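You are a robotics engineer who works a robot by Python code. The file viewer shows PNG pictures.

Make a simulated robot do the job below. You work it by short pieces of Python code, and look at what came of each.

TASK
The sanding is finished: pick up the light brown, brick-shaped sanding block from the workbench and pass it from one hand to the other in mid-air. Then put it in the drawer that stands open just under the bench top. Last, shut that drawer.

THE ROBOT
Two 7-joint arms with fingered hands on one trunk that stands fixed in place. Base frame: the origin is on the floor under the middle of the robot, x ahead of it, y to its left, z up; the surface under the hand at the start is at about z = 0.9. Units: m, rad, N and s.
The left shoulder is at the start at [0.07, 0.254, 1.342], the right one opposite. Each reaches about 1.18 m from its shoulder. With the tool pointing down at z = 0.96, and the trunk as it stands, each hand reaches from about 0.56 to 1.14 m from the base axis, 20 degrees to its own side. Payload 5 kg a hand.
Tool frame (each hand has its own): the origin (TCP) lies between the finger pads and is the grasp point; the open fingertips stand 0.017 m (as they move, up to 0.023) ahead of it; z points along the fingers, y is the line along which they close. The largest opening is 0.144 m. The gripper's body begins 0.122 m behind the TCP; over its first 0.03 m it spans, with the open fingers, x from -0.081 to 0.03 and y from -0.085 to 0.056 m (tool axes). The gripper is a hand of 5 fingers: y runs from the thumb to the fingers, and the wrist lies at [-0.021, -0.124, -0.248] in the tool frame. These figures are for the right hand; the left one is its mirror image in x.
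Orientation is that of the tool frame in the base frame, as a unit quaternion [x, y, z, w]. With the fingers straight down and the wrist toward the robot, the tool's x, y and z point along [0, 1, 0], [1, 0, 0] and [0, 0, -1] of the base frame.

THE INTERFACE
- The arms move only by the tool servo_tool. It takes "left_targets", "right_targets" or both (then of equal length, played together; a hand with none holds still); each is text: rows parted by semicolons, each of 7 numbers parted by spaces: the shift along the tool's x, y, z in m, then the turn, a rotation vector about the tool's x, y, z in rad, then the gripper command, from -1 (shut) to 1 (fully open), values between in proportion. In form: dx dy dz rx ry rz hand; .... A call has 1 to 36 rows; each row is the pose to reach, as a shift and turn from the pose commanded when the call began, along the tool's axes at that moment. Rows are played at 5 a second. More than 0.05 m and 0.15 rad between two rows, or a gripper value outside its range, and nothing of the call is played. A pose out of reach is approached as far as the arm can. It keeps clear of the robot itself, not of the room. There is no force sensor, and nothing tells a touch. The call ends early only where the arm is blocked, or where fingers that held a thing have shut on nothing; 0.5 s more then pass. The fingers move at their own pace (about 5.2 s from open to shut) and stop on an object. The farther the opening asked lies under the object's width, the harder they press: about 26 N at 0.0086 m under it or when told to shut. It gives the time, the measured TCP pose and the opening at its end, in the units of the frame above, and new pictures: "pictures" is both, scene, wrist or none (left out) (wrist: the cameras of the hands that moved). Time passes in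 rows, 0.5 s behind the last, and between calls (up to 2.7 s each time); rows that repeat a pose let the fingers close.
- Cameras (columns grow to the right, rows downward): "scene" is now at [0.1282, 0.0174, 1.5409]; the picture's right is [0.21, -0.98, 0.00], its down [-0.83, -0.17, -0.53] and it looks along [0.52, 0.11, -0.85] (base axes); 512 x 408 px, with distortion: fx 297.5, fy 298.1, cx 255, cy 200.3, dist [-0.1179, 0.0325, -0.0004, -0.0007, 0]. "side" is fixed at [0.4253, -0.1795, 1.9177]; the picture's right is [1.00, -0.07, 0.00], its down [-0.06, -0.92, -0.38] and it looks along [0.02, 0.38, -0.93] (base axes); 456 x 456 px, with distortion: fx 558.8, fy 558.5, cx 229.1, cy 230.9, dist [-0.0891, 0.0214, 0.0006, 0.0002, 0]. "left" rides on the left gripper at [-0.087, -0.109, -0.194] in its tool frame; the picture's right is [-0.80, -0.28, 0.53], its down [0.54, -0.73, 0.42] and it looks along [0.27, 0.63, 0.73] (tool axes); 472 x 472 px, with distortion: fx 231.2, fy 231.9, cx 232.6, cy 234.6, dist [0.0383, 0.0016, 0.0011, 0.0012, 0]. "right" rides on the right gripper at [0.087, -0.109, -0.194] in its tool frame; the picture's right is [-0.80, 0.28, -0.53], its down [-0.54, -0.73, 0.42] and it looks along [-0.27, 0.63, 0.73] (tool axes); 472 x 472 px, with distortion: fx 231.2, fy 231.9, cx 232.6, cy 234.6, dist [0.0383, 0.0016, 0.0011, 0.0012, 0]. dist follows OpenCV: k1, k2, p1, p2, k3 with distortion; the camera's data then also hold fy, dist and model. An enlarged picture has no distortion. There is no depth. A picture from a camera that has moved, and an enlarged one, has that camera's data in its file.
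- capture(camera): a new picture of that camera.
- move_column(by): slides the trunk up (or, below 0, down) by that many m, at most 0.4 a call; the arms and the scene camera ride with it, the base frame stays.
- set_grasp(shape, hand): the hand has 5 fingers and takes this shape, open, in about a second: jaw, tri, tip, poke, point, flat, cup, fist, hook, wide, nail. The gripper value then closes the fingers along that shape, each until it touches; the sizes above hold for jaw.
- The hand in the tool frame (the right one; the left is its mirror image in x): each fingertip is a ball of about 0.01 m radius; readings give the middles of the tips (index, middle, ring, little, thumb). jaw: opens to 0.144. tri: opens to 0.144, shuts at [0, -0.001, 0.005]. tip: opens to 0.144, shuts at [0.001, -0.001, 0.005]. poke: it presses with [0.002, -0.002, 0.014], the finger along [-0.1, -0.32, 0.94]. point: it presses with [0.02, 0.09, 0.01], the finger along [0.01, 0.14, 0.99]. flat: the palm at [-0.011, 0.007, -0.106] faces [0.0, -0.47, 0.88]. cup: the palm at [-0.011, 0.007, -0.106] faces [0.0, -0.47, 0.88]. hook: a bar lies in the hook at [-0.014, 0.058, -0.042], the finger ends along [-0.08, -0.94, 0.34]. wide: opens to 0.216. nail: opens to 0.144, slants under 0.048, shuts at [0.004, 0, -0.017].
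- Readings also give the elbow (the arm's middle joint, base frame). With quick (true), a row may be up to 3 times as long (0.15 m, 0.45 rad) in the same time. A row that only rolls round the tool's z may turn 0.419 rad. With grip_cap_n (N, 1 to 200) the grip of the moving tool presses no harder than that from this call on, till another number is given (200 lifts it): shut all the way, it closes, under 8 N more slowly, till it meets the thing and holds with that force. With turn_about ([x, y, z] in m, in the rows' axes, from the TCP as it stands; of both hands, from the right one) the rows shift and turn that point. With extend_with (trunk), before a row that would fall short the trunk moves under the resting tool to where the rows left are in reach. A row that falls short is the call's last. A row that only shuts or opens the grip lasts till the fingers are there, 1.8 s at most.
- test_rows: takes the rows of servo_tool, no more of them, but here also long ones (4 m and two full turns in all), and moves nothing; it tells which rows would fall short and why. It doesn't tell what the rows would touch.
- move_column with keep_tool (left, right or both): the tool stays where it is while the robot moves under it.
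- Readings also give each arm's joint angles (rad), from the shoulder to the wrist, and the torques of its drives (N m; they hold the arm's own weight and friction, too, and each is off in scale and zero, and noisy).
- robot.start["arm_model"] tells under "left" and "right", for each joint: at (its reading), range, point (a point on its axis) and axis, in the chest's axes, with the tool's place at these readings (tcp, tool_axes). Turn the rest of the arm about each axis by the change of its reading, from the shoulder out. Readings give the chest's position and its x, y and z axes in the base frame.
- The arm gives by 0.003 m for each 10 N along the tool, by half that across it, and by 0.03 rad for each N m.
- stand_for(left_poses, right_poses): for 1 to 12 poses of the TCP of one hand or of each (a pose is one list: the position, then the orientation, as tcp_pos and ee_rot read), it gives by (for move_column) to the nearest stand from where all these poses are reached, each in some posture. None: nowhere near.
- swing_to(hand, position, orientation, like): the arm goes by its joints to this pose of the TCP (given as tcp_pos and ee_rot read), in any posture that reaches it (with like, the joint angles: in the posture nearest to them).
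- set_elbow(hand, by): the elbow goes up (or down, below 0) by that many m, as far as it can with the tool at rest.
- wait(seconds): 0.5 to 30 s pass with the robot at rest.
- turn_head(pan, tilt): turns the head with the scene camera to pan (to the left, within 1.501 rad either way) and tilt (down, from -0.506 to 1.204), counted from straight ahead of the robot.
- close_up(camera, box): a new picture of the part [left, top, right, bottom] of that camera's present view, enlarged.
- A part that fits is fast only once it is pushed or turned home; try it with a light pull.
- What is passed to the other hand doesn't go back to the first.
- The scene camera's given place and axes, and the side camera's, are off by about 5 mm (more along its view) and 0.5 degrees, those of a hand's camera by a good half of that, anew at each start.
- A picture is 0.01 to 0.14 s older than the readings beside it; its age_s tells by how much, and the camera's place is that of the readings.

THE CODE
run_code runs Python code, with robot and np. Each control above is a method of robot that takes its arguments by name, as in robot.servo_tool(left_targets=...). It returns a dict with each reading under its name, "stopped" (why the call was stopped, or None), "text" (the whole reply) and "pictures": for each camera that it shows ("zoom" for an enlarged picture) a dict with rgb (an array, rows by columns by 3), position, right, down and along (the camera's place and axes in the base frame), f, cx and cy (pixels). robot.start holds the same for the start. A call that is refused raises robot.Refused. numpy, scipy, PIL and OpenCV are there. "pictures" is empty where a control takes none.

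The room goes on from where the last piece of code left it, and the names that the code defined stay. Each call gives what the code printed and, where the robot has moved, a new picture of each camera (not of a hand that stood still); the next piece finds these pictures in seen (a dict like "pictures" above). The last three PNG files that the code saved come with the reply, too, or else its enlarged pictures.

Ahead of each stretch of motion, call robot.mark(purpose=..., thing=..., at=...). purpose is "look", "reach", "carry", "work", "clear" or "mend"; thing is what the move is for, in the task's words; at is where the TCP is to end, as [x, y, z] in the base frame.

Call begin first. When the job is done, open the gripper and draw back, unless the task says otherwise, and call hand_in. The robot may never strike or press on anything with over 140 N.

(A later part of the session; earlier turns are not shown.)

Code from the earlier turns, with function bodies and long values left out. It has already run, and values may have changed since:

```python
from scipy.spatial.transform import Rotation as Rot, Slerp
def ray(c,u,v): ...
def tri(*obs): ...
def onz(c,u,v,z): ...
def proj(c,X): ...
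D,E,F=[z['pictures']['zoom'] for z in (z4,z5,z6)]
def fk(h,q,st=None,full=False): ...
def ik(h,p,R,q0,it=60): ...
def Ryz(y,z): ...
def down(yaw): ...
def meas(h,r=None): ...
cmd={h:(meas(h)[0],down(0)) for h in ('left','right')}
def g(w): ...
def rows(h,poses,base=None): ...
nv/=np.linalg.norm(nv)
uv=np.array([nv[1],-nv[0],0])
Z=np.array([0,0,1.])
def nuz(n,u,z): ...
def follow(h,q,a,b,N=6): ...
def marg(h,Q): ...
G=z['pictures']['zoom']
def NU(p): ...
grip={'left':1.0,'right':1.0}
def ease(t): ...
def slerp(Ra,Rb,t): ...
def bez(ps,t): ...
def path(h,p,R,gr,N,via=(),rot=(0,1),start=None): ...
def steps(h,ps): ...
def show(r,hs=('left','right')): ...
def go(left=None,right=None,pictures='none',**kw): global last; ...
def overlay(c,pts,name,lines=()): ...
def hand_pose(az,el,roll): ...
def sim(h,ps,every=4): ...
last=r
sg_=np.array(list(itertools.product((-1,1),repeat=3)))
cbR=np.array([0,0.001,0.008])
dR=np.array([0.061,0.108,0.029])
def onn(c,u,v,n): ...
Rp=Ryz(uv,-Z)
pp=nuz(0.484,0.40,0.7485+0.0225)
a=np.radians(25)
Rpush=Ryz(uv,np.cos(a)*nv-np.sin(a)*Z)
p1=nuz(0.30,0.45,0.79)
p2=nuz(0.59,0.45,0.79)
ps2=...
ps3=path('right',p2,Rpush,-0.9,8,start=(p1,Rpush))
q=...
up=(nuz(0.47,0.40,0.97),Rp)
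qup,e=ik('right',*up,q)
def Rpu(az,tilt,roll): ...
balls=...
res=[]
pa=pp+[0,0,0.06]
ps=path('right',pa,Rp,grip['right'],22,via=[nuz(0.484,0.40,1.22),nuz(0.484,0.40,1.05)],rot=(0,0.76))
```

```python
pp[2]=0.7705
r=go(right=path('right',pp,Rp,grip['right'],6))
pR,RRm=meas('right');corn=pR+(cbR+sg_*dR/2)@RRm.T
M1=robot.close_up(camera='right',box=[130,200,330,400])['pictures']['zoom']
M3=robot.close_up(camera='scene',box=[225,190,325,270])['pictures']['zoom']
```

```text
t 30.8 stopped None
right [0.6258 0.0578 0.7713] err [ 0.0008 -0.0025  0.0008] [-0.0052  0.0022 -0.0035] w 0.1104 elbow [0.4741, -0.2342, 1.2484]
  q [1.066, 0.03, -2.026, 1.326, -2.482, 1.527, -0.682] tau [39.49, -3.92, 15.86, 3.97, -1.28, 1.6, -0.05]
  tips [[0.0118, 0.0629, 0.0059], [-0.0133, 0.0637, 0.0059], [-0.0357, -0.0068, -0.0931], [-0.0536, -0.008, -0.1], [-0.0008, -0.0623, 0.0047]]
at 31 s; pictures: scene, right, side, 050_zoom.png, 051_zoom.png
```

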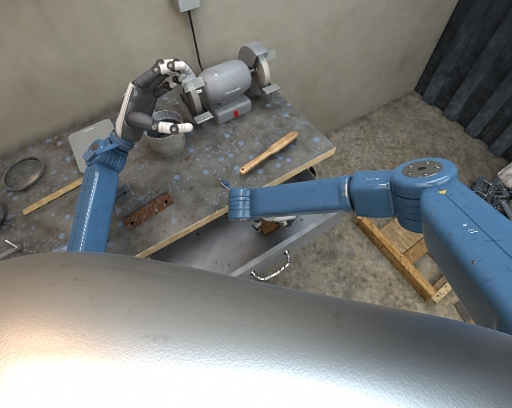

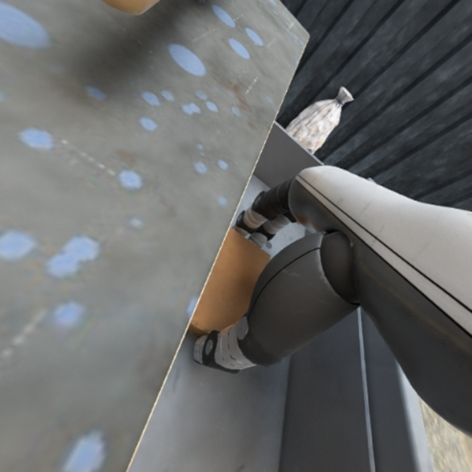

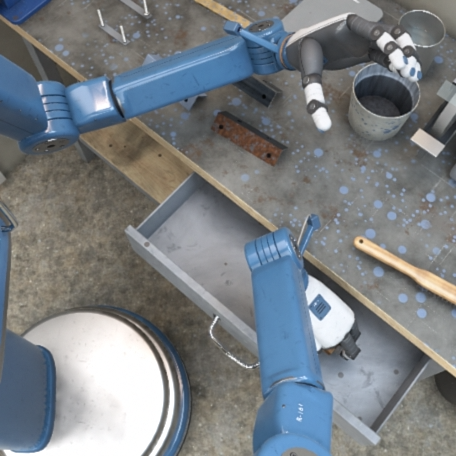

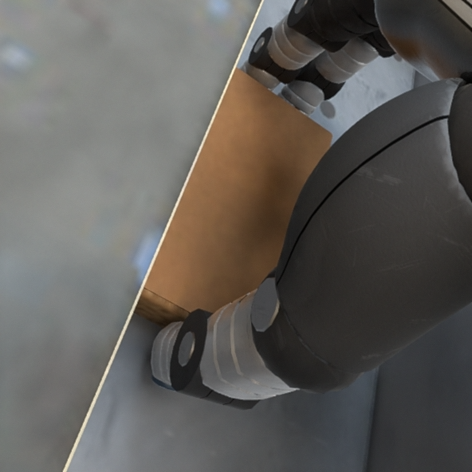

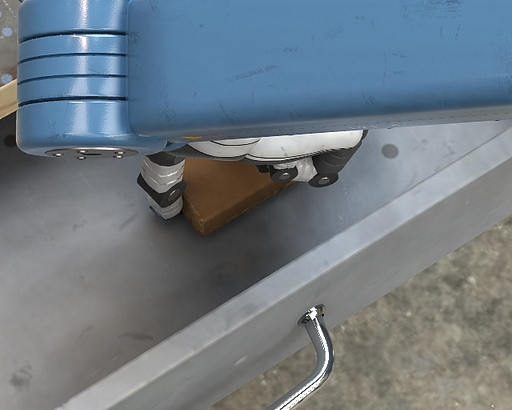

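```python
print('floor',*tri((F,200,241),(E,271,198),(M3,389,151),(M1,328,109)), 'block bottom',corn[:,2].min())
Rh=Rpu(47,28,90);hc=nuz(0.3150,0.2995,0.801)
pgh=hc-0.003*Rh[:,2];ppre=pgh-0.05*Rh[:,2]
out=path('right',ppre,Rh,g(0.045),24,via=[nuz(0.484,0.40,0.95),nuz(0.50,0.40,1.04),nuz(0.30,0.33,1.02),ppre-0.05*nv+0.08*Z],rot=(0.27,0.97))
out=[(p,R,g(0.13) if p[2]<0.82 and i<8 else gr) for i,(p,R,gr) in enumerate(out)]
print(steps('right',out))
def boxd(W,n0,n1,z0,z1):
    nn=W@nv;zz=W[:,2];return np.hypot(np.maximum(np.maximum(n0-nn,nn-n1),0),np.maximum(np.maximum(z0-zz,zz-z1),0))
def clear(p,R,w,shift=0):
    b=balls.copy();k=np.clip((b[:,2]+0.1)/0.105,0,1);sgn=np.sign(b[:,1]);sgn[8:11]=0;b[:,1]+=sgn*k*w/2
    W=p+b[:,:3]@R.T
    return np.array([(boxd(W,*bx)-b[:,3]).min() for bx in ((0.549,2,0.87,0.905),(0.356+shift,0.374+shift,0.735,0.858),(0.308+shift,0.356+shift,0.795,0.806))])
w=0.13
for p,R,gr in out:
    w=max(w-0.0055,(gr+1)*0.072);print(NU(p),round(w,3),clear(p,R,w))
print('end',clear(pgh+0.25*nv,Rh,0.01,0.25),clear(pgh+0.25*nv,Rh,0.035,0.25))
allp=out+[(pgh,Rh,-1)]+path('right',pgh+0.26*nv,Rh,-1,7,start=(pgh,Rh))
sim('right',allp)
print(robot.test_rows(right_targets=rows('right',allp))['text'])
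```

```text
floor [ 0.6628 -0.0411  0.7518] [0.0009 0.0007 0.0009 0.0011] block bottom 0.7484574834876749
(np.float64(0.03127187170876078), 0.16142757703710142)
[0.484 0.4   0.775] 0.13 [0.031  0.032  0.0564]
[0.484  0.4    0.7878] 0.13 [0.031  0.032  0.0626]
[0.4841 0.3999 0.8074] 0.13 [0.0309 0.0331 0.0751]
[0.484  0.3997 0.832 ] 0.124 [0.0368 0.0434 0.0936]
[0.4832 0.3992 0.8596] 0.119 [0.0408 0.0628 0.1131]
[0.4807 0.3978 0.8882] 0.113 [0.0443 0.0861 0.1245]
[0.4753 0.3954 0.9158] 0.108 [0.0517 0.0914 0.1376]
[0.4661 0.3915 0.9404] 0.102 [0.068  0.0968 0.1479]
[0.4521 0.3859 0.9604] 0.097 [0.091  0.0998 0.1537]
[0.4332 0.3786 0.9748] 0.091 [0.1166 0.0998 0.1548]
[0.4098 0.3697 0.9826] 0.086 [0.1398 0.0976 0.1517]
[0.3832 0.3596 0.9836] 0.08 [0.1614 0.0941 0.1461]
[0.3553 0.3489 0.9782] 0.075 [0.1821 0.0892 0.1368]
[0.328  0.3384 0.967 ] 0.069 [0.2016 0.0846 0.1227]
[0.3035 0.3287 0.9514] 0.064 [0.2193 0.0839 0.1087]
[0.2834 0.3202 0.9326] 0.058 [0.2344 0.0876 0.0963]
[0.2688 0.3134 0.9124] 0.053 [0.2465 0.0886 0.0837]
[0.2599 0.3083 0.8921] 0.047 [0.2551 0.0821 0.0729]
[0.2563 0.3048 0.8733] 0.045 [0.2595 0.0764 0.0633]
[0.2568 0.3027 0.8569] 0.045 [0.2597 0.0707 0.0554]
[0.2599 0.3016 0.8436] 0.045 [0.2575 0.0656 0.0492]
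[0.2638 0.3012 0.8339] 0.045 [0.2543 0.0613 0.0447]
[0.267  0.3011 0.8279] 0.045 [0.2517 0.0584 0.0414]
[0.2682 0.3011 0.8259] 0.045 [0.2506 0.0572 0.0401]
end [-0.0078  0.0212 -0.0015] [-0.0103  0.0154  0.0094]
3 [0.625 0.06  0.832] [ 1.14  0.06 -1.98  1.44 -2.43  1.6  -0.69] 0.0 elb [ 0.49 -0.25  1.28] wr [0.52 0.13 1.08]
7 [0.606 0.054 0.94 ] [ 1.26  0.14 -1.9   1.69 -2.33  1.75 -0.63] 0.0 elb [ 0.51 -0.29  1.34] wr [0.51 0.12 1.19]
11 [0.525 0.017 0.984] [ 1.19  0.35 -1.77  2.03 -2.29  1.8  -0.22] 0.0 elb [ 0.49 -0.38  1.32] wr [0.44 0.04 1.25]
15 [ 0.427 -0.025  0.933] [ 0.87  0.62 -1.7   2.27 -2.57  1.59  0.27] 0.0 elb [ 0.37 -0.5   1.23] wr [ 0.34 -0.07  1.19]
19 [ 0.396 -0.032  0.857] [ 0.8   0.72 -1.91  2.21 -2.86  1.16  0.85] 0.0111 elb [ 0.33 -0.54  1.22] wr [ 0.28 -0.12  1.1 ]
23 [ 0.403 -0.023  0.826] [ 0.14  0.7  -1.21  2.12 -2.86  1.11  0.48] 0.041 elb [ 0.13 -0.53  1.12] wr [ 0.28 -0.13  1.05]
27 [0.505 0.082 0.802] [ 0.82  0.44 -1.85  1.83 -2.81  0.98  0.98] 0.0001 elb [ 0.38 -0.42  1.19] wr [ 0.38 -0.02  1.03]
31 [0.616 0.194 0.802] [ 0.88  0.19 -1.77  1.47 -2.58  0.91  0.82] 0.0003 elb [ 0.43 -0.31  1.19] wr [0.49 0.09 1.03]
right hand would fall short: row 20, 21, 22, 23, 24, 25, 26, 27 (row 20: joint 5 at its end (1 is at the shoulder); short by 0.007 m and 0.052 rad; another posture of the arm reaches the last pose; with extend_with the robot looks for a place from which the rows are in reach)
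right fingertips at the last pose, as now bent (base frame): [[0.608, 0.166, 0.745], [0.59, 0.183, 0.745], [0.535, 0.158, 0.852], [0.519, 0.166, 0.857], [0.639, 0.216, 0.856]]
at 31 s; pictures: scene, side
```

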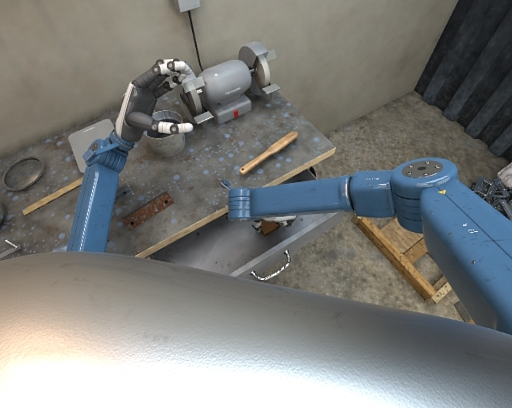

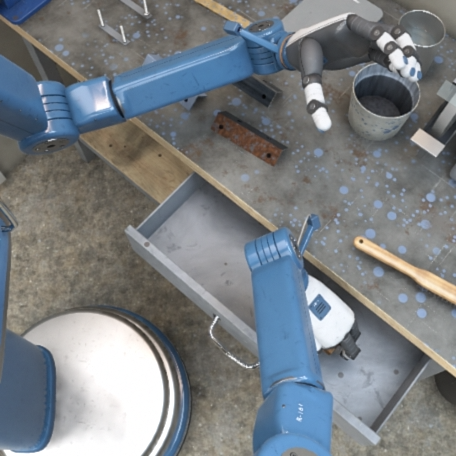

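```python
tipF=np.array([-0.02,0.151,-0.028])
def plan(yaw,pitch,roll=0,u0=0.46):
    Rf=down(yaw)@Rot.from_rotvec([-np.radians(pitch),0,0]).as_matrix()
    Rf=Rf@Rot.from_rotvec(np.radians(roll)*np.array([0,0.88,0.47])).as_matrix()
    a=nuz(0.32,u0,0.79)-Rf@tipF;b=nuz(0.60,u0,0.79)-Rf@tipF
    o=path('right',a,Rf,1.0,24,via=[nuz(0.484,0.40,0.93),nuz(0.50,0.40,1.02),a+0.1*nv+0.25*Z,a-0.02*nv+0.16*Z],rot=(0.22,1))
    return Rf,a,b,o,path('right',b,Rf,1.0,12,start=(a,Rf))
for yaw,pitch,roll in ((45,0,0),(30,0,0),(15,0,0),(30,0,30),(30,0,-30),(45,0,-60),(45,0,60)):
    Rf,a,b,o,pu=plan(yaw,pitch,roll);print('==',yaw,pitch,roll,steps('right',o),NU(a),'z',NU(Rf[:,2]))
    sim('right',o+pu,6);print(robot.test_rows(right_targets=rows('right',o+pu))['text'].split('\n')[0])
```

```text
== 45 0 0 (np.float64(0.0374885137235906), 0.1256040079486712) [0.169  0.4398 0.762 ] z [ 0.  0. -1.]
5 [0.623 0.056 0.877] [ 1.19  0.09 -1.95  1.54 -2.4   1.66 -0.69] 0.0 elb [ 0.5  -0.27  1.31] wr [0.52 0.13 1.13]
11 [ 0.551 -0.042  0.972] [ 1.4   0.4  -2.08  2.11 -2.55  1.58 -0.87] 0.0 elb [ 0.5  -0.41  1.4 ] wr [ 0.43 -0.02  1.22]
17 [ 0.442 -0.178  0.869] [-0.35  0.47 -0.32  2.23 -2.86  1.09 -3.  ] 0.0202 elb [-0.04 -0.46  1.08] wr [ 0.34 -0.25  1.12]
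23 [ 0.431 -0.191  0.762] [-0.03  0.86 -0.83  1.95 -2.69  0.63 -3.  ] 0.0 elb [ 0.08 -0.59  1.17] wr [ 0.36 -0.29  1.01]
29 [ 0.53  -0.092  0.762] [ 0.22  0.63 -0.94  1.78 -2.68  0.76 -3.  ] 0.0 elb [ 0.18 -0.51  1.11] wr [ 0.46 -0.19  1.01]
35 [0.628 0.007 0.762] [ 0.44  0.41 -1.03  1.52 -2.64  0.79 -3.  ] 0.0001 elb [ 0.27 -0.41  1.1 ] wr [ 0.56 -0.1   1.01]
right hand would fall short: row 16, 17, 18, 19, 20, 21, 22, 23, 24, 25, 26, 27, 28, 29, 30, 31, 32, 33 (row 16: joint 3, 5 at its end (1 is at the shoulder); short by 0.037 m and 0.14 rad; another posture of the arm reaches the last pose; with extend_with the robot looks for a place from which the rows are in reach)
== 30 0 0 (np.float64(0.03629707428494306), 0.1046511395780693) [0.1794 0.4014 0.762 ] z [ 0.  0. -1.]
5 [0.622 0.057 0.877] [ 1.19  0.09 -1.95  1.54 -2.4   1.66 -0.69] 0.0 elb [ 0.5  -0.26  1.31] wr [0.52 0.13 1.13]
11 [ 0.541 -0.025  0.972] [ 1.37  0.35 -2.05  2.1  -2.51  1.65 -0.8 ] 0.0 elb [ 0.51 -0.39  1.39] wr [0.42 0.   1.22]
17 [ 0.422 -0.145  0.869] [ 1.44  0.51 -2.57  2.28 -2.86  1.28 -0.89] 0.0917 elb [ 0.48 -0.46  1.41] wr [ 0.31 -0.17  1.13]
23 [ 0.411 -0.156  0.762] [-0.34  0.53 -0.47  2.02 -2.86  0.82 -3.  ] 0.0304 elb [-0.04 -0.48  1.09] wr [ 0.32 -0.24  1.01]
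29 [ 0.51  -0.057  0.762] [-0.08  0.34 -0.59  1.84 -2.86  0.94 -3.  ] 0.0466 elb [ 0.06 -0.39  1.04] wr [ 0.42 -0.14  1.01]
35 [0.609 0.042 0.762] [ 0.93  0.4  -1.83  1.56 -2.86  0.8  -1.86] 0.0192 elb [ 0.42 -0.41  1.22] wr [ 0.51 -0.04  1.01]
right hand would fall short: row 16, 17, 18, 19, 20, 21, 22, 23, 24, 25, 26, 27, 28, 29, 30, 31, 32, 33, 34, 35, 36 (row 16: joint 3, 5 at its end (1 is at the shoulder); short by 0.01 m and 0.035 rad; another posture of the arm reaches the last pose; with extend_with the robot looks for a place from which the rows are in reach)
== 15 0 0 (np.float64(0.034802604865931314), 0.08369827120746716) [0.1994 0.367  0.762 ] z [ 0.  0. -1.]
5 [0.622 0.059 0.877] [ 1.19  0.09 -1.95  1.54 -2.4   1.66 -0.69] 0.0 elb [ 0.5  -0.26  1.31] wr [0.52 0.13 1.13]
11 [ 0.536 -0.005  0.972] [ 1.35  0.3  -2.02  2.06 -2.46  1.71 -0.73] 0.0 elb [ 0.51 -0.36  1.38] wr [0.42 0.03 1.22]
17 [ 0.412 -0.108  0.869] [ 1.42  0.3  -2.57  2.26 -2.86  1.45 -0.62] 0.0251 elb [ 0.51 -0.37  1.4 ] wr [ 0.29 -0.12  1.13]
23 [ 0.401 -0.118  0.762] [ 1.26  0.33 -2.57  2.06 -2.86  1.25 -0.78] 0.1028 elb [ 0.49 -0.39  1.33] wr [ 0.3  -0.13  1.04]
29 [ 0.5   -0.019  0.762] [ 1.34  0.13 -2.57  1.84 -2.86  1.08 -0.77] 0.0419 elb [ 0.52 -0.3   1.36] wr [ 0.39 -0.06  1.02]
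35 [0.598 0.08  0.762] [ 1.37 -0.05 -2.56  1.54 -2.79  0.87 -0.85] 0.0001 elb [ 0.52 -0.21  1.37] wr [0.48 0.03 1.01]
right hand would fall short: row 18, 19, 20, 21, 22, 23, 24, 25, 26, 27, 28, 29, 30, 31 (row 18: joint 3, 5 at its end (1 is at the shoulder); short by 0.03 m and 0.07 rad; another posture of the arm reaches the last pose; with extend_with the robot looks for a place from which the rows are in reach)
== 30 0 30 (np.float64(0.033862611638202436), 0.09154980234993149) [0.2015 0.3606 0.7821] z [ 0.168  -0.4105 -0.8962]
5 [0.622 0.059 0.878] [ 1.19  0.09 -1.95  1.54 -2.4   1.66 -0.69] 0.0 elb [ 0.5  -0.26  1.31] wr [0.52 0.13 1.13]
11 [ 0.535 -0.002  0.982] [ 1.34  0.39 -1.99  2.12 -2.52  1.62 -0.7 ] 0.0 elb [ 0.5  -0.4   1.38] wr [0.42 0.   1.23]
17 [ 0.409 -0.102  0.889] [-0.48  0.04 -0.13  2.28 -2.86  1.2  -2.93] 0.029 elb [-0.12 -0.27  1.06] wr [ 0.31 -0.21  1.13]
23 [ 0.398 -0.112  0.782] [-0.39  0.44 -0.32  1.98 -2.52  0.81 -2.98] 0.0002 elb [-0.06 -0.44  1.08] wr [ 0.33 -0.27  1.  ]
29 [ 0.496 -0.013  0.782] [-0.17  0.2  -0.37  1.81 -2.66  0.94 -2.97] 0.0 elb [ 0.03 -0.33  1.03] wr [ 0.43 -0.17  1.  ]
35 [0.595 0.086 0.782] [ 0.05 -0.   -0.41  1.55 -2.77  0.95 -2.96] 0.0 elb [ 0.13 -0.24  1.03] wr [ 0.52 -0.07  1.  ]
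right hand would fall short: row 16, 17, 18, 19, 20, 21, 22, 23, 24, 25, 26, 27, 28, 29, 30, 31, 32, 33, 34, 35, 36 (row 16: joint 3, 5 at its end (1 is at the shoulder); short by 0.022 m and 0.07 rad; another posture of the arm reaches the last pose; with extend_with the robot looks for a place from which the rows are in reach)
== 30 0 -30 (np.float64(0.03771397709774505), 0.12890749649781283) [0.1675 0.4505 0.7645] z [-0.061   0.4394 -0.8962]
5 [0.623 0.056 0.877] [ 1.19  0.09 -1.95  1.54 -2.4   1.66 -0.69] 0.0 elb [ 0.5  -0.26  1.31] wr [0.52 0.13 1.13]
11 [ 0.555 -0.046  0.974] [ 1.42  0.31 -2.1   2.06 -2.48  1.7  -0.9 ] 0.0 elb [ 0.52 -0.37  1.4 ] wr [0.43 0.01 1.21]
17 [ 0.448 -0.187  0.872] [ 1.45  0.39 -2.57  2.25 -2.86  1.48 -1.15] 0.0539 elb [ 0.5  -0.41  1.41] wr [ 0.32 -0.14  1.13]
23 [ 0.437 -0.199  0.764] [ 1.28  0.4  -2.57  2.06 -2.86  1.28 -1.45] 0.1287 elb [ 0.48 -0.42  1.34] wr [ 0.32 -0.15  1.04]
29 [ 0.536 -0.1    0.764] [ 1.35  0.2  -2.57  1.84 -2.86  1.13 -1.44] 0.0681 elb [ 0.51 -0.33  1.36] wr [ 0.4  -0.08  1.02]
35 [ 0.635 -0.001  0.764] [ 1.37  0.02 -2.57  1.56 -2.86  0.93 -1.5 ] 0.0079 elb [ 0.52 -0.24  1.37] wr [ 0.49 -0.01  1.  ]
right hand would fall short: row 17, 18, 19, 20, 21, 22, 23, 24, 25, 26, 27, 28, 29, 30, 31, 32, 33, 34 (row 17: joint 3, 5 at its end (1 is at the shoulder); short by 0.032 m and 0.105 rad; another posture of the arm reaches the last pose; with extend_with the robot looks for a place from which the rows are in reach)
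== 45 0 -60 (np.float64(0.037820472099425274), 0.17723026201363293) [0.1832 0.5326 0.7888] z [ 0.2058  0.7631 -0.6126]
5 [0.625 0.055 0.878] [ 1.2   0.09 -1.95  1.54 -2.4   1.66 -0.7 ] 0.0 elb [ 0.5  -0.27  1.31] wr [0.52 0.13 1.13]
11 [ 0.589 -0.07   0.986] [ 1.49  0.28 -2.18  2.03 -2.51  1.71 -1.03] 0.0 elb [ 0.52 -0.35  1.43] wr [0.44 0.01 1.21]
17 [ 0.515 -0.232  0.895] [ 1.5   0.36 -2.57  2.22 -2.86  1.54 -1.54] 0.1003 elb [ 0.51 -0.4   1.43] wr [ 0.34 -0.13  1.14]
23 [ 0.507 -0.246  0.789] [ 1.32  0.41 -2.57  2.06 -2.86  1.33 -1.98] 0.1958 elb [ 0.49 -0.42  1.36] wr [ 0.33 -0.15  1.05]
29 [ 0.605 -0.147  0.789] [ 1.37  0.21 -2.57  1.84 -2.86  1.18 -1.93] 0.1434 elb [ 0.52 -0.33  1.37] wr [ 0.42 -0.09  1.03]
35 [ 0.704 -0.048  0.789] [ 1.38  0.04 -2.57  1.55 -2.86  0.97 -1.96] 0.0967 elb [ 0.52 -0.25  1.37] wr [ 0.51 -0.02  1.01]
right hand would fall short: row 16, 17, 18, 19, 20, 21, 22, 23, 24, 25, 26, 27, 28, 29, 30, 31, 32, 33, 34, 35, 36 (row 16: joint 3, 5 at its end (1 is at the shoulder); short by 0.029 m and 0.14 rad; another posture of the arm reaches the last pose; with extend_with the robot looks for a place from which the rows are in reach)
== 45 0 60 (np.float64(0.0329124593769265), 0.10839830551234172) [0.1998 0.3669 0.8193] z [ 0.208  -0.7625 -0.6126]
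5 [0.622 0.059 0.879] [ 1.19  0.09 -1.95  1.55 -2.4   1.66 -0.69] 0.0 elb [ 0.5  -0.26  1.31] wr [0.52 0.13 1.13]
11 [ 0.536 -0.005  1.001] [ 1.33  0.49 -1.93  2.18 -2.52  1.51 -0.71] 0.0 elb [ 0.48 -0.45  1.38] wr [ 0.43 -0.03  1.26]
17 [ 0.413 -0.107  0.925] [ 0.7   1.11 -1.61  2.24 -2.86  0.59 -1.32] 0.0001 elb [ 0.22 -0.66  1.31] wr [ 0.35 -0.28  1.13]
23 [ 0.401 -0.118  0.819] [ 0.78  1.   -1.87  1.82 -2.86 -0.06 -1.41] 0.0001 elb [ 0.26 -0.63  1.28] wr [ 0.39 -0.34  0.98]
29 [ 0.5   -0.018  0.819] [ 0.94  0.74 -1.94  1.67 -2.85 -0.01 -1.23] 0.0 elb [ 0.36 -0.55  1.27] wr [ 0.48 -0.24  0.98]
35 [0.599 0.081 0.819] [ 1.07  0.46 -2.03  1.41 -2.85 -0.05 -1.03] 0.0001 elb [ 0.44 -0.44  1.27] wr [ 0.58 -0.15  0.98]
every row is in reach
at 31 s; pictures: scene, side
```

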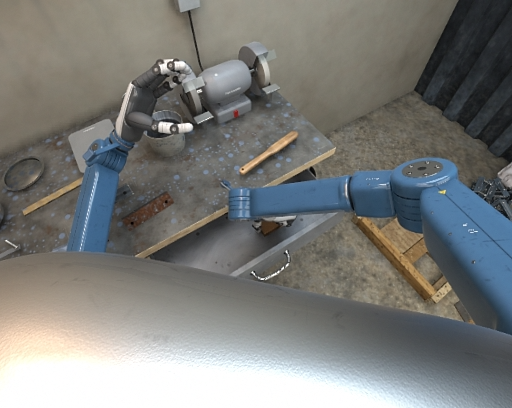

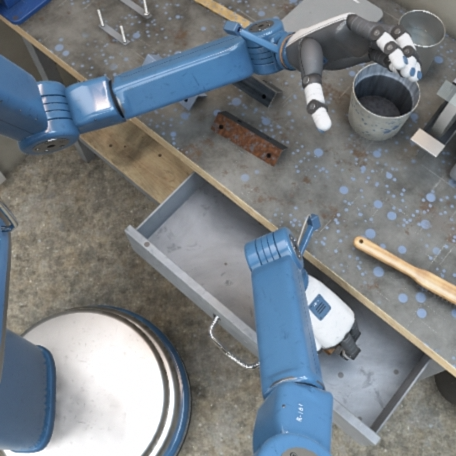

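```python
def plan(az,tilt,roll,u0=0.45,z0=0.785,N=25):
    Rq=Rpu(az,tilt,roll);W=balls[:,:3]@Rq.T;lead=(W@nv+balls[:,3]).max()
    a=nuz(0.356-lead-0.035,u0,z0);b=nuz(0.612-lead,u0,z0)
    o=path('right',a,Rq,g(0.004),N,via=[nuz(0.484,0.40,0.95),nuz(0.50,0.40,1.04),nuz(0.32,0.43,1.04),a-0.07*nv+0.09*Z],rot=(0.2,1))
    o=[(p,R,g(0.13) if p[2]<0.82 and i<8 else gr) for i,(p,R,gr) in enumerate(o)]
    return Rq,a,b,o,path('right',b,Rq,-1.0,8,start=(a,Rq))
for az,tilt,roll in ((55,12,115),(55,15,125),(55,18,135),(60,10,105),(60,15,120),(50,15,135),(65,10,100)):
    Rq,a,b,o,pu=plan(az,tilt,roll);w=0.13;cs=[]
    for p,R,gr in o:
        w=max(w-0.0055,(gr+1)*0.072);cs.append(clear(p,R,w))
    print('==',az,tilt,roll,steps('right',o),'path clear',np.min(cs,0),'end',clear(b,Rq,0.0,0.256))
    sim('right',o+pu,5);print(robot.test_rows(right_targets=rows('right',o+pu))['text'].split('\n')[0])
```

```text
== 55 12 115 (np.float64(0.02932528401523806), 0.16123412743246304) path clear [ 0.0309  0.032  -0.011 ] end [ 0.0113 -0.     -0.0108]
4 [0.625 0.06  0.854] [ 1.16  0.07 -1.97  1.49 -2.41  1.63 -0.69] 0.0 elb [ 0.49 -0.26  1.29] wr [0.52 0.13 1.1 ]
9 [0.604 0.027 0.972] [ 1.23  0.3  -1.76  1.8  -2.24  1.7  -0.52] 0.0 elb [ 0.5  -0.36  1.33] wr [0.53 0.06 1.24]
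14 [ 0.541 -0.069  0.954] [ 0.97  0.76 -1.53  2.07 -2.16  1.34 -0.21] 0.0 elb [ 0.37 -0.55  1.29] wr [ 0.5  -0.15  1.22]
19 [ 0.517 -0.116  0.837] [ 0.61  0.95 -1.44  1.88 -2.01  0.61 -0.13] 0.0 elb [ 0.24 -0.61  1.25] wr [ 0.45 -0.29  1.04]
24 [ 0.533 -0.103  0.785] [ 0.5   0.87 -1.43  1.69 -1.68  0.32 -0.31] 0.0001 elb [ 0.23 -0.59  1.21] wr [ 0.44 -0.3   0.96]
29 [0.673 0.038 0.785] [ 0.65  0.52 -1.4   1.37 -1.69  0.46 -0.23] 0.0 elb [ 0.33 -0.46  1.16] wr [ 0.58 -0.16  0.96]
32 [0.738 0.103 0.785] [ 0.71  0.33 -1.37  1.12 -1.6   0.51 -0.34] 0.0 elb [ 0.37 -0.37  1.15] wr [ 0.64 -0.09  0.96]
every row is in reach
== 55 15 125 (np.float64(0.029366814785535374), 0.16907789954861593) path clear [ 0.0309  0.032  -0.011 ] end [ 0.0146 -0.     -0.0095]
4 [0.625 0.06  0.854] [ 1.16  0.07 -1.97  1.49 -2.41  1.63 -0.69] 0.0 elb [ 0.49 -0.26  1.29] wr [0.52 0.13 1.1 ]
9 [0.604 0.027 0.972] [ 1.23  0.29 -1.75  1.78 -2.21  1.71 -0.52] 0.0 elb [ 0.5  -0.36  1.33] wr [0.54 0.07 1.24]
14 [ 0.54  -0.069  0.954] [ 0.97  0.74 -1.49  2.02 -2.07  1.38 -0.21] 0.0 elb [ 0.37 -0.55  1.28] wr [ 0.52 -0.14  1.22]
19 [ 0.517 -0.116  0.837] [ 0.59  0.93 -1.38  1.85 -1.82  0.71 -0.18] 0.0 elb [ 0.25 -0.61  1.24] wr [ 0.47 -0.29  1.05]
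24 [ 0.532 -0.104  0.785] [ 0.44  0.85 -1.3   1.66 -1.49  0.48 -0.36] 0.0001 elb [ 0.22 -0.58  1.19] wr [ 0.46 -0.31  0.96]
29 [0.673 0.037 0.785] [ 0.63  0.5  -1.31  1.32 -1.54  0.59 -0.26] 0.0 elb [ 0.33 -0.45  1.15] wr [ 0.6  -0.17  0.96]
32 [0.738 0.103 0.785] [ 0.7   0.3  -1.28  1.07 -1.48  0.65 -0.34] 0.0 elb [ 0.37 -0.36  1.15] wr [ 0.66 -0.1   0.96]
every row is in reach
== 55 18 135 (np.float64(0.02938936213152926), 0.17768028693417973) path clear [ 0.0309  0.032  -0.011 ] end [ 0.0191 -0.     -0.0078]
4 [0.625 0.06  0.854] [ 1.16  0.07 -1.97  1.49 -2.41  1.63 -0.69] 0.0 elb [ 0.49 -0.26  1.29] wr [0.52 0.13 1.1 ]
9 [0.604 0.027 0.972] [ 1.23  0.28 -1.74  1.76 -2.18  1.73 -0.51] 0.0 elb [ 0.5  -0.35  1.33] wr [0.55 0.07 1.24]
14 [ 0.54  -0.069  0.954] [ 0.96  0.72 -1.45  1.98 -1.98  1.43 -0.2 ] 0.0 elb [ 0.38 -0.54  1.28] wr [ 0.54 -0.14  1.22]
19 [ 0.516 -0.117  0.837] [ 0.57  0.91 -1.31  1.8  -1.67  0.81 -0.19] 0.0 elb [ 0.25 -0.6   1.23] wr [ 0.49 -0.3   1.05]
24 [ 0.532 -0.104  0.785] [ 0.4   0.83 -1.21  1.62 -1.38  0.61 -0.33] 0.0001 elb [ 0.21 -0.58  1.18] wr [ 0.47 -0.31  0.96]
29 [0.673 0.037 0.785] [ 0.61  0.47 -1.24  1.27 -1.43  0.71 -0.23] 0.0 elb [ 0.33 -0.44  1.14] wr [ 0.61 -0.17  0.96]
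32 [0.738 0.102 0.785] [ 0.69  0.27 -1.22  1.   -1.39  0.76 -0.3 ] 0.0 elb [ 0.37 -0.35  1.15] wr [ 0.68 -0.11  0.96]
every row is in reach
== 60 10 105 (np.float64(0.029294400365919085), 0.1493240985186968) path clear [ 0.0309  0.032  -0.011 ] end [ 0.0087 -0.     -0.011 ]
4 [0.625 0.06  0.854] [ 1.16  0.07 -1.97  1.49 -2.41  1.63 -0.69] 0.0 elb [ 0.49 -0.26  1.29] wr [0.52 0.13 1.1 ]
9 [0.604 0.027 0.972] [ 1.24  0.31 -1.77  1.82 -2.26  1.69 -0.53] 0.0 elb [ 0.5  -0.36  1.34] wr [0.53 0.06 1.24]
14 [ 0.541 -0.069  0.954] [ 1.    0.78 -1.58  2.09 -2.23  1.3  -0.26] 0.0 elb [ 0.37 -0.56  1.3 ] wr [ 0.49 -0.15  1.22]
19 [ 0.517 -0.116  0.837] [ 0.64  0.95 -1.51  1.89 -2.13  0.56 -0.19] 0.0 elb [ 0.25 -0.62  1.25] wr [ 0.44 -0.29  1.04]
24 [ 0.533 -0.103  0.785] [ 0.58  0.87 -1.56  1.69 -1.79  0.24 -0.36] 0.0002 elb [ 0.25 -0.59  1.22] wr [ 0.43 -0.3   0.95]
29 [0.673 0.038 0.785] [ 0.71  0.52 -1.51  1.36 -1.73  0.38 -0.34] 0.0001 elb [ 0.35 -0.46  1.17] wr [ 0.57 -0.16  0.95]
32 [0.738 0.103 0.785] [ 0.76  0.34 -1.47  1.12 -1.6   0.44 -0.48] 0.0 elb [ 0.38 -0.38  1.16] wr [ 0.64 -0.1   0.95]
every row is in reach
== 60 15 120 (np.float64(0.029395905944455784), 0.15955678452785552) path clear [ 0.0309  0.032  -0.011 ] end [ 0.0117  0.     -0.01  ]
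4 [0.625 0.06  0.854] [ 1.16  0.07 -1.97  1.49 -2.41  1.63 -0.69] 0.0 elb [ 0.49 -0.26  1.29] wr [0.52 0.13 1.1 ]
9 [0.604 0.027 0.972] [ 1.24  0.29 -1.75  1.79 -2.22  1.71 -0.53] 0.0 elb [ 0.5  -0.36  1.34] wr [0.54 0.06 1.24]
14 [ 0.54  -0.069  0.954] [ 0.99  0.74 -1.52  2.03 -2.08  1.38 -0.25] 0.0 elb [ 0.38 -0.54  1.29] wr [ 0.52 -0.14  1.22]
19 [ 0.516 -0.117  0.837] [ 0.63  0.93 -1.41  1.84 -1.84  0.73 -0.26] 0.0 elb [ 0.25 -0.61  1.25] wr [ 0.48 -0.29  1.05]
24 [ 0.532 -0.104  0.785] [ 0.48  0.85 -1.34  1.65 -1.52  0.51 -0.45] 0.0001 elb [ 0.23 -0.58  1.2 ] wr [ 0.47 -0.31  0.96]
29 [0.672 0.037 0.785] [ 0.66  0.49 -1.34  1.31 -1.54  0.62 -0.37] 0.0 elb [ 0.34 -0.45  1.16] wr [ 0.61 -0.17  0.96]
32 [0.737 0.102 0.785] [ 0.72  0.3  -1.31  1.05 -1.48  0.68 -0.45] 0.0 elb [ 0.38 -0.36  1.15] wr [ 0.67 -0.1   0.96]
every row is in reach
== 50 15 135 (np.float64(0.029310762184677024), 0.18379944668490703) path clear [ 0.0309  0.032  -0.011 ] end [ 0.0213  0.     -0.0082]
4 [0.625 0.06  0.854] [ 1.16  0.07 -1.97  1.49 -2.41  1.63 -0.69] 0.0 elb [ 0.49 -0.26  1.29] wr [0.52 0.13 1.1 ]
9 [0.604 0.027 0.972] [ 1.23  0.29 -1.73  1.77 -2.19  1.72 -0.5 ] 0.0 elb [ 0.5  -0.36  1.33] wr [0.54 0.07 1.24]
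14 [ 0.541 -0.069  0.954] [ 0.94  0.75 -1.45  2.   -2.    1.38 -0.17] 0.0 elb [ 0.37 -0.55  1.28] wr [ 0.53 -0.15  1.22]
19 [ 0.517 -0.116  0.837] [ 0.53  0.93 -1.31  1.82 -1.69  0.7  -0.17] 0.0 elb [ 0.23 -0.61  1.23] wr [ 0.48 -0.3   1.04]
24 [ 0.533 -0.103  0.785] [ 0.35  0.84 -1.2   1.64 -1.34  0.5  -0.35] 0.0001 elb [ 0.2  -0.58  1.18] wr [ 0.45 -0.31  0.95]
29 [0.673 0.038 0.785] [ 0.58  0.49 -1.24  1.31 -1.42  0.59 -0.22] 0.0 elb [ 0.31 -0.44  1.14] wr [ 0.59 -0.17  0.95]
32 [0.738 0.103 0.785] [ 0.66  0.3  -1.22  1.06 -1.39  0.64 -0.28] 0.0 elb [ 0.36 -0.36  1.14] wr [ 0.66 -0.11  0.95]
every row is in reach
== 65 10 100 (np.float64(0.029278508944434376), 0.14114228207735474) path clear [ 0.0309  0.032  -0.011 ] end [ 0.0071 -0.     -0.011 ]
4 [0.625 0.06  0.854] [ 1.16  0.07 -1.97  1.49 -2.41  1.63 -0.69] 0.0 elb [ 0.49 -0.26  1.29] wr [0.52 0.13 1.1 ]
9 [0.604 0.027 0.972] [ 1.24  0.31 -1.78  1.82 -2.27  1.68 -0.55] 0.0 elb [ 0.5  -0.36  1.34] wr [0.53 0.06 1.24]
14 [ 0.541 -0.069  0.954] [ 1.01  0.78 -1.6   2.09 -2.25  1.29 -0.31] 0.0 elb [ 0.37 -0.56  1.3 ] wr [ 0.49 -0.15  1.22]
19 [ 0.517 -0.116  0.837] [ 0.68  0.95 -1.55  1.88 -2.14  0.56 -0.28] 0.0 elb [ 0.26 -0.62  1.26] wr [ 0.45 -0.29  1.04]
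24 [ 0.533 -0.103  0.785] [ 0.63  0.87 -1.61  1.67 -1.74  0.24 -0.51] 0.0003 elb [ 0.26 -0.59  1.23] wr [ 0.44 -0.3   0.95]
29 [0.674 0.038 0.785] [ 0.75  0.52 -1.55  1.35 -1.67  0.38 -0.5 ] 0.0001 elb [ 0.36 -0.46  1.18] wr [ 0.58 -0.16  0.95]
32 [0.739 0.103 0.785] [ 0.78  0.33 -1.5   1.1  -1.54  0.44 -0.64] 0.0 elb [ 0.39 -0.37  1.17] wr [ 0.65 -0.1   0.95]
every row is in reach
at 31 s; pictures: scene, side
```

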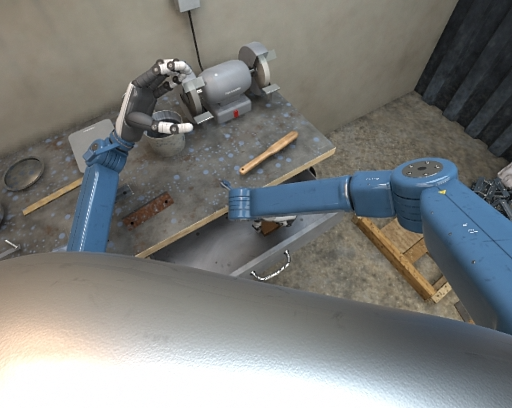

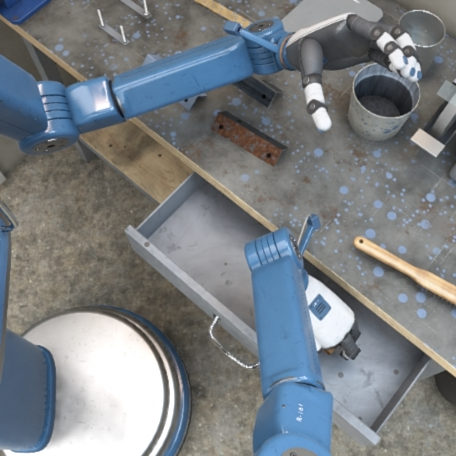

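```python
Rq,a,b,o,pu=plan(52,15,133,u0=0.47,N=31)
w=0.13;cs=[]
for p,R,gr in o:
    w=max(w-0.0055,(gr+1)*0.072);cs.append(clear(p,R,w))
print(steps('right',o),np.min(cs,0))
tr=robot.test_rows(right_targets=rows('right',o+pu[1::2]));print(tr['text'].split('\n')[0])
if tr['text'].startswith('every row') and steps('right',o)[1]<0.15:
    robot.mark(purpose='clear',thing='sanding block',at=pp.tolist())
    r=go(right=[(pp,Rp,g(0.13))])
    if r['right_width']>0.122:
        robot.mark(purpose='reach',thing='drawer',at=a.tolist())
        r=go(right=o)
```

```text
(np.float64(0.024007395722636438), 0.1454209776918751) [ 0.0309  0.0315 -0.011 ]
every row is in reach
t 32.2 stopped None
right [0.6257 0.0581 0.7717] err [ 0.0007 -0.0022  0.0012] [-0.006   0.004  -0.0035] w 0.1312 elbow [0.4741, -0.2342, 1.2484]
  q [1.066, 0.03, -2.026, 1.328, -2.482, 1.527, -0.682] tau [38.92, -3.41, 15.9, 3.56, -1.17, 1.55, -0.1]
  tips [[0.0117, 0.0746, 0.0063], [-0.0129, 0.0742, 0.006], [-0.036, -0.0102, -0.0812], [-0.0525, -0.0118, -0.0906], [0.0002, -0.0765, 0.0044]]
t 39.6 stopped None
right [ 0.5465 -0.1195  0.7851] err [-0.0002 -0.0021  0.0001] [ 0.0006 -0.0016 -0.003 ] w 0.0043 elbow [0.2068, -0.5865, 1.1879]
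  q [0.387, 0.855, -1.215, 1.618, -1.3, 0.529, -0.435] tau [23.1, 17.11, 15.06, 10.87, 1.68, -0.38, -0.02]
  tips [[0.0119, 0.0118, 0.0049], [-0.0124, 0.012, 0.0044], [-0.0349, -0.0095, -0.0793], [-0.0516, -0.0111, -0.0869], [0.0002, -0.0129, 0.0042]]
at 40 s; pictures: scene, right, side
```

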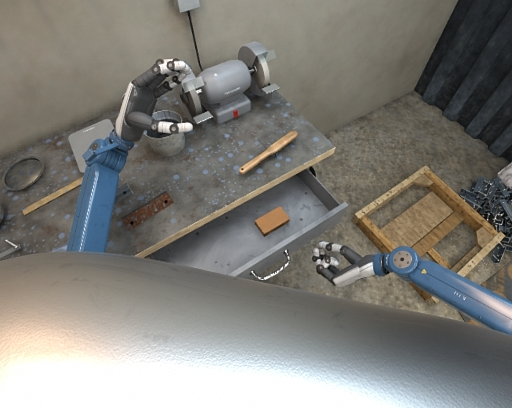

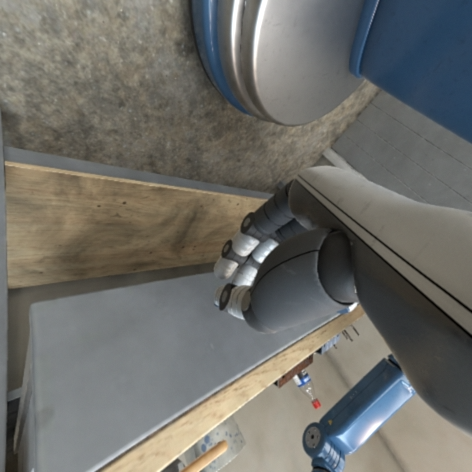

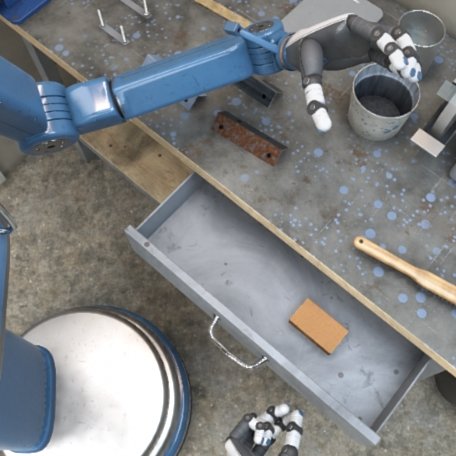

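```python
print('leg foot',NU(onz(G,128,377,0)),NU(onz(G,141,380,0)))
Wc=seen['right']
print('front corners',NU(onn(Wc,30,304,.356)),NU(onn(Wc,212,272,.356)),NU(onn(Wc,90,470,.356)))
N1=robot.close_up(camera='right',box=[0,272,200,472])['pictures']['zoom']
N2=robot.close_up(camera='side',box=[30,50,130,170])['pictures']['zoom']
N3=robot.close_up(camera='scene',box=[265,135,365,225])['pictures']['zoom']
```

```text
leg foot [ 0.6038 -0.7098  0.    ] [ 0.6147 -0.6882  0.    ]
front corners [0.356  0.6168 0.7395] [0.356  0.4372 0.7389] [0.356  0.5933 0.856 ]
at 40 s; pictures: 075_zoom.png, 076_zoom.png, 077_zoom.png
```

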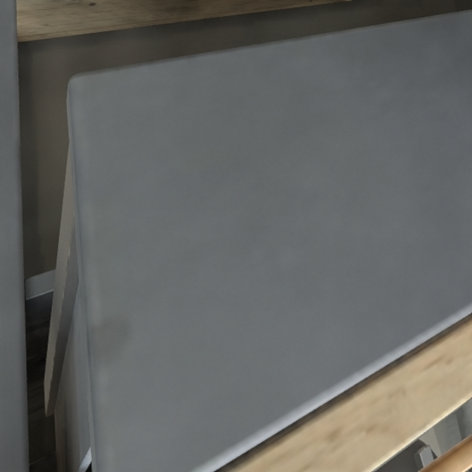

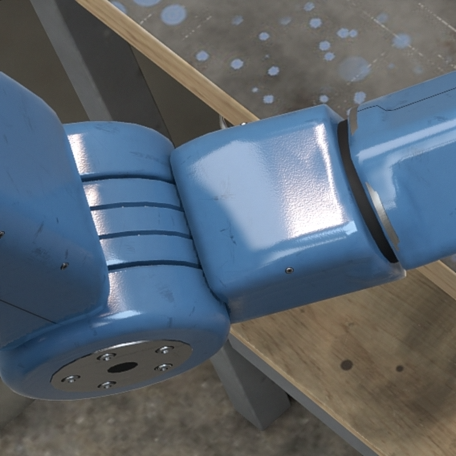

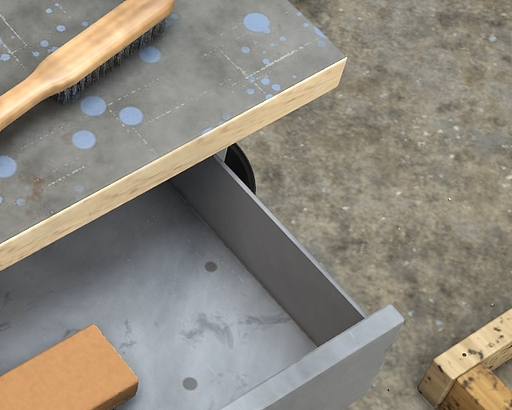

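```python
robot.mark(purpose='work',thing='drawer',at=nuz(0.588,0.47,0.785).tolist())
r=go(right=path('right',nuz(0.566,0.47,0.785),Rq,grip['right'],20));print(NU(meas('right')[0]))
```

```text
t 44.0 stopped None
right [0.7302 0.0651 0.7849] err [-0.0023 -0.0038 -0.0001] [ 0.0039  0.0019 -0.0032] w 0.0056 elbow [0.3512, -0.3981, 1.146]
  q [0.66, 0.38, -1.251, 1.133, -1.368, 0.648, -0.318] tau [39.49, -0.62, 17.63, 11.85, 2.19, -1.35, -0.24]
  tips [[0.0119, 0.0118, 0.0049], [-0.0124, 0.012, 0.0044], [-0.0349, -0.0095, -0.0793], [-0.0516, -0.0111, -0.0869], [0.0002, -0.0129, 0.0042]]
[0.5617 0.4711 0.7849]
at 44 s; pictures: scene, right, side
```

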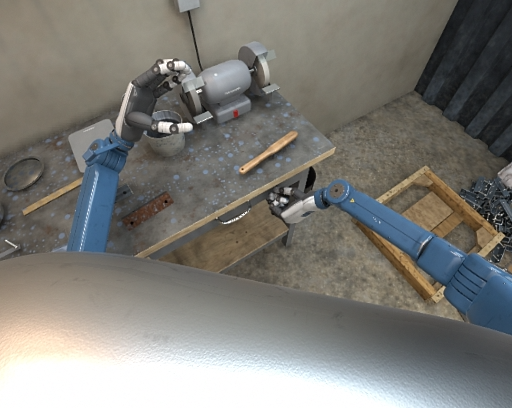

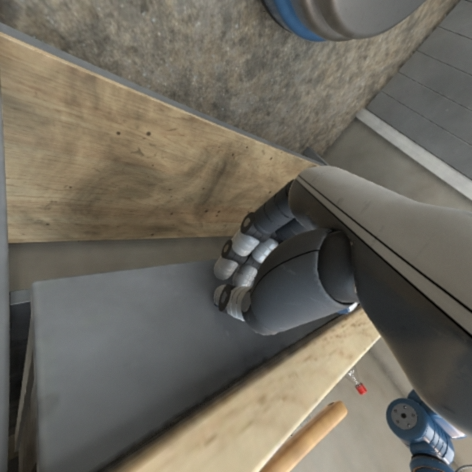

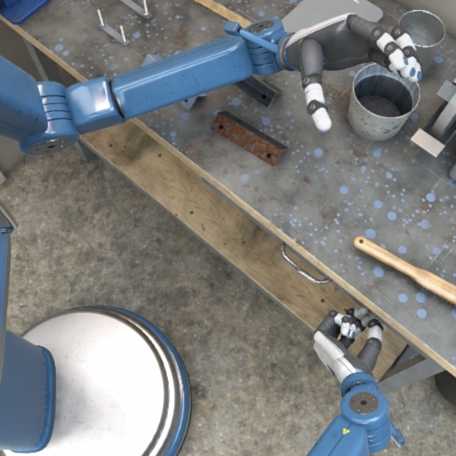

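```python
O1=robot.close_up(camera='side',box=[265,225,345,305])['pictures']['zoom']
O2=robot.close_up(camera='scene',box=[255,160,335,230])['pictures']['zoom']
O3=robot.close_up(camera='right',box=[0,230,130,360])['pictures']['zoom']
print(NU(onz(seen['right'],33,282,0.7395)))
```

```text
[0.584  0.6157 0.7395]
at 44 s; pictures: 080_zoom.png, 081_zoom.png, 082_zoom.png
```

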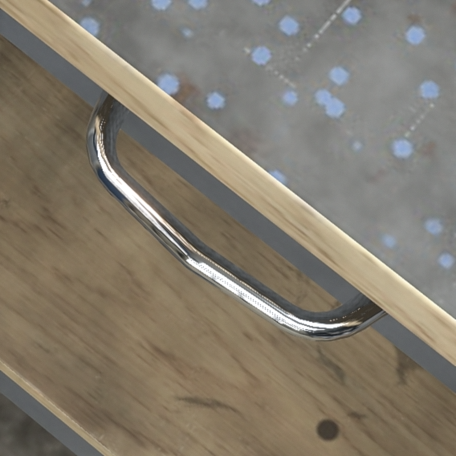

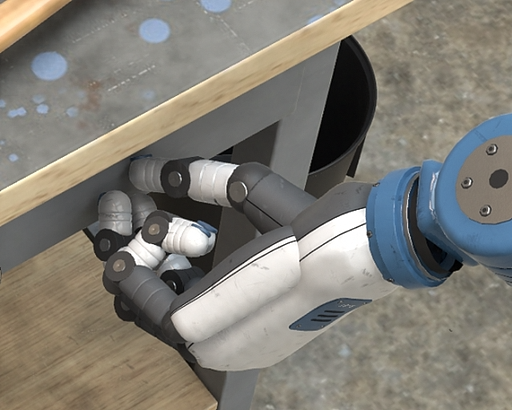

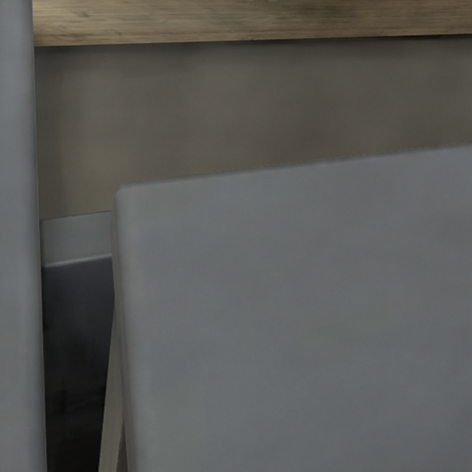

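```python
k=NU(onz(O1,191,262,0.80));print('kink',k,'corner',NU(onz(O3,118,186,0.7395)))
rem=0.562-k[0];print(rem)
r=go(right=path('right',nuz(0.566+min(rem,0.025)+0.006,0.47,0.785),Rq,grip['right'],6));print(NU(cmd['right'][0]),NU(meas('right')[0]))
O4=robot.close_up(camera='side',box=[265,225,345,305])['pictures']['zoom']
O5=robot.close_up(camera='scene',box=[255,160,335,230])['pictures']['zoom']
O6=robot.close_up(camera='right',box=[0,230,130,360])['pictures']['zoom']
```

```text
kink [0.5422 0.2994 0.8   ] corner [0.5835 0.6159 0.7395]
0.019845912339609195
t 45.7 stopped None
right [0.7464 0.0792 0.7849] err [-0.0043 -0.008  -0.0001] [ 0.005   0.0031 -0.0044] w 0.0047 elbow [0.3641, -0.3748, 1.1435]
  q [0.677, 0.332, -1.243, 1.065, -1.356, 0.661, -0.34] tau [40.42, -5.08, 16.3, 12.55, 2.07, -1.93, -0.19]
  tips [[0.0119, 0.0118, 0.0049], [-0.0124, 0.012, 0.0044], [-0.0349, -0.0095, -0.0793], [-0.0516, -0.0111, -0.0869], [0.0, -0.01, 0.0033]]
[0.5918 0.47   0.785 ] [0.5831 0.4726 0.7849]
at 46 s; pictures: scene, right, side, 084_zoom.png, 085_zoom.png, 086_zoom.png
```

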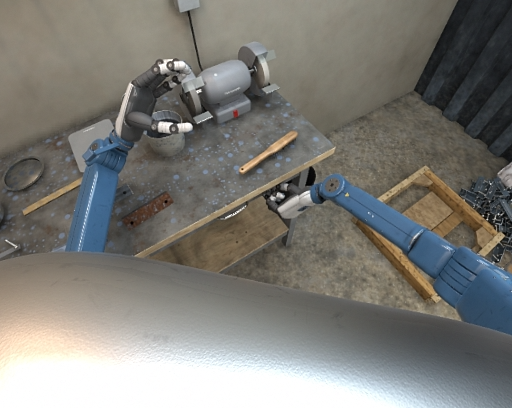

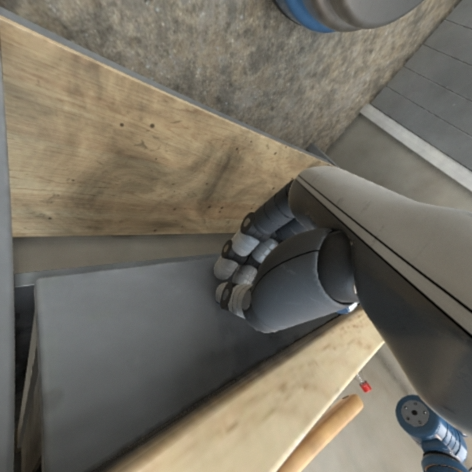

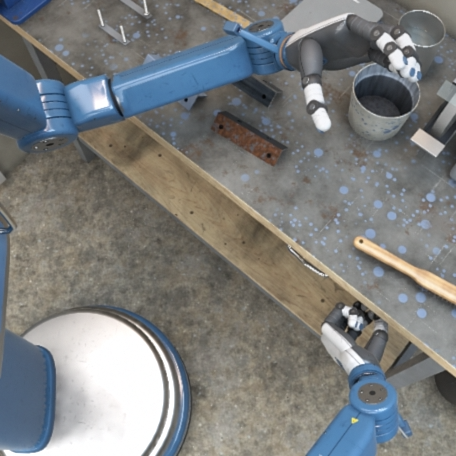

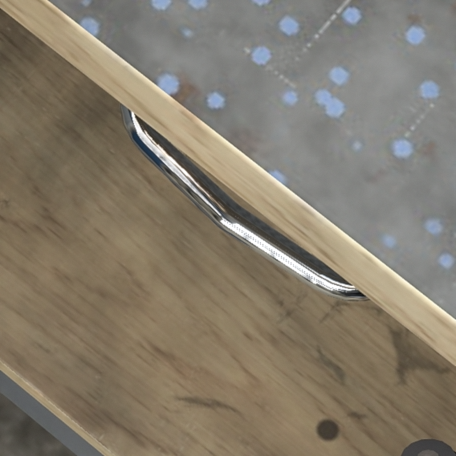

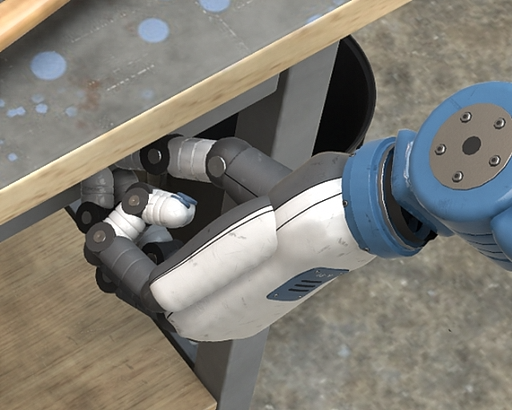

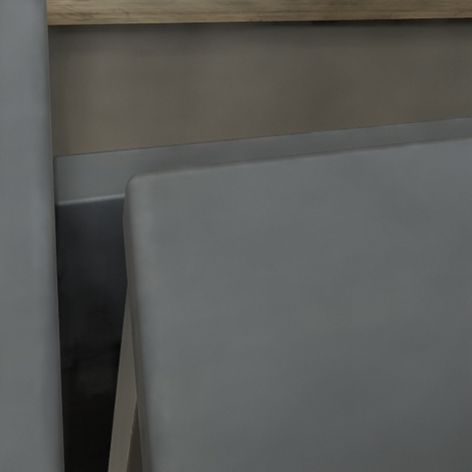

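```python
k=NU(onz(O4,225,221,0.80));print('kink',k,'corner',NU(onz(O6,127,177,0.7395)))
if k[0]>0.559:
    pe=nuz(0.40,0.48,0.82)
    robot.mark(purpose='clear',thing='drawer',at=pe.tolist())
    ps=path('right',pe,Rq,g(0.07),11,via=[nuz(0.46,0.47,0.785)])
    ps=[(p,R,grip['right'] if i<2 else gr) for i,(p,R,gr) in enumerate(ps)]
    r=go(right=ps)
O7=robot.close_up(camera='side',box=[265,225,345,305])['pictures']['zoom']
```

```text
kink [0.5631 0.299  0.8   ] corner [0.6052 0.6169 0.7395]
t 48.4 stopped None
right [ 0.6221 -0.0575  0.8212] err [-0.0002 -0.0018  0.0012] [ 0.0016 -0.0017 -0.0054] w 0.0693 elbow [0.2663, -0.5443, 1.1827]
  q [0.541, 0.74, -1.257, 1.562, -1.398, 0.578, -0.244] tau [28.63, 13.34, 16.92, 10.93, 1.87, -0.73, -0.04]
  tips [[0.0122, 0.0451, 0.0047], [-0.0113, 0.0453, 0.0052], [-0.0349, -0.0095, -0.0793], [-0.0516, -0.0111, -0.0869], [-0.0005, -0.0464, 0.0036]]
at 48 s; pictures: scene, right, side, 089_zoom.png
```

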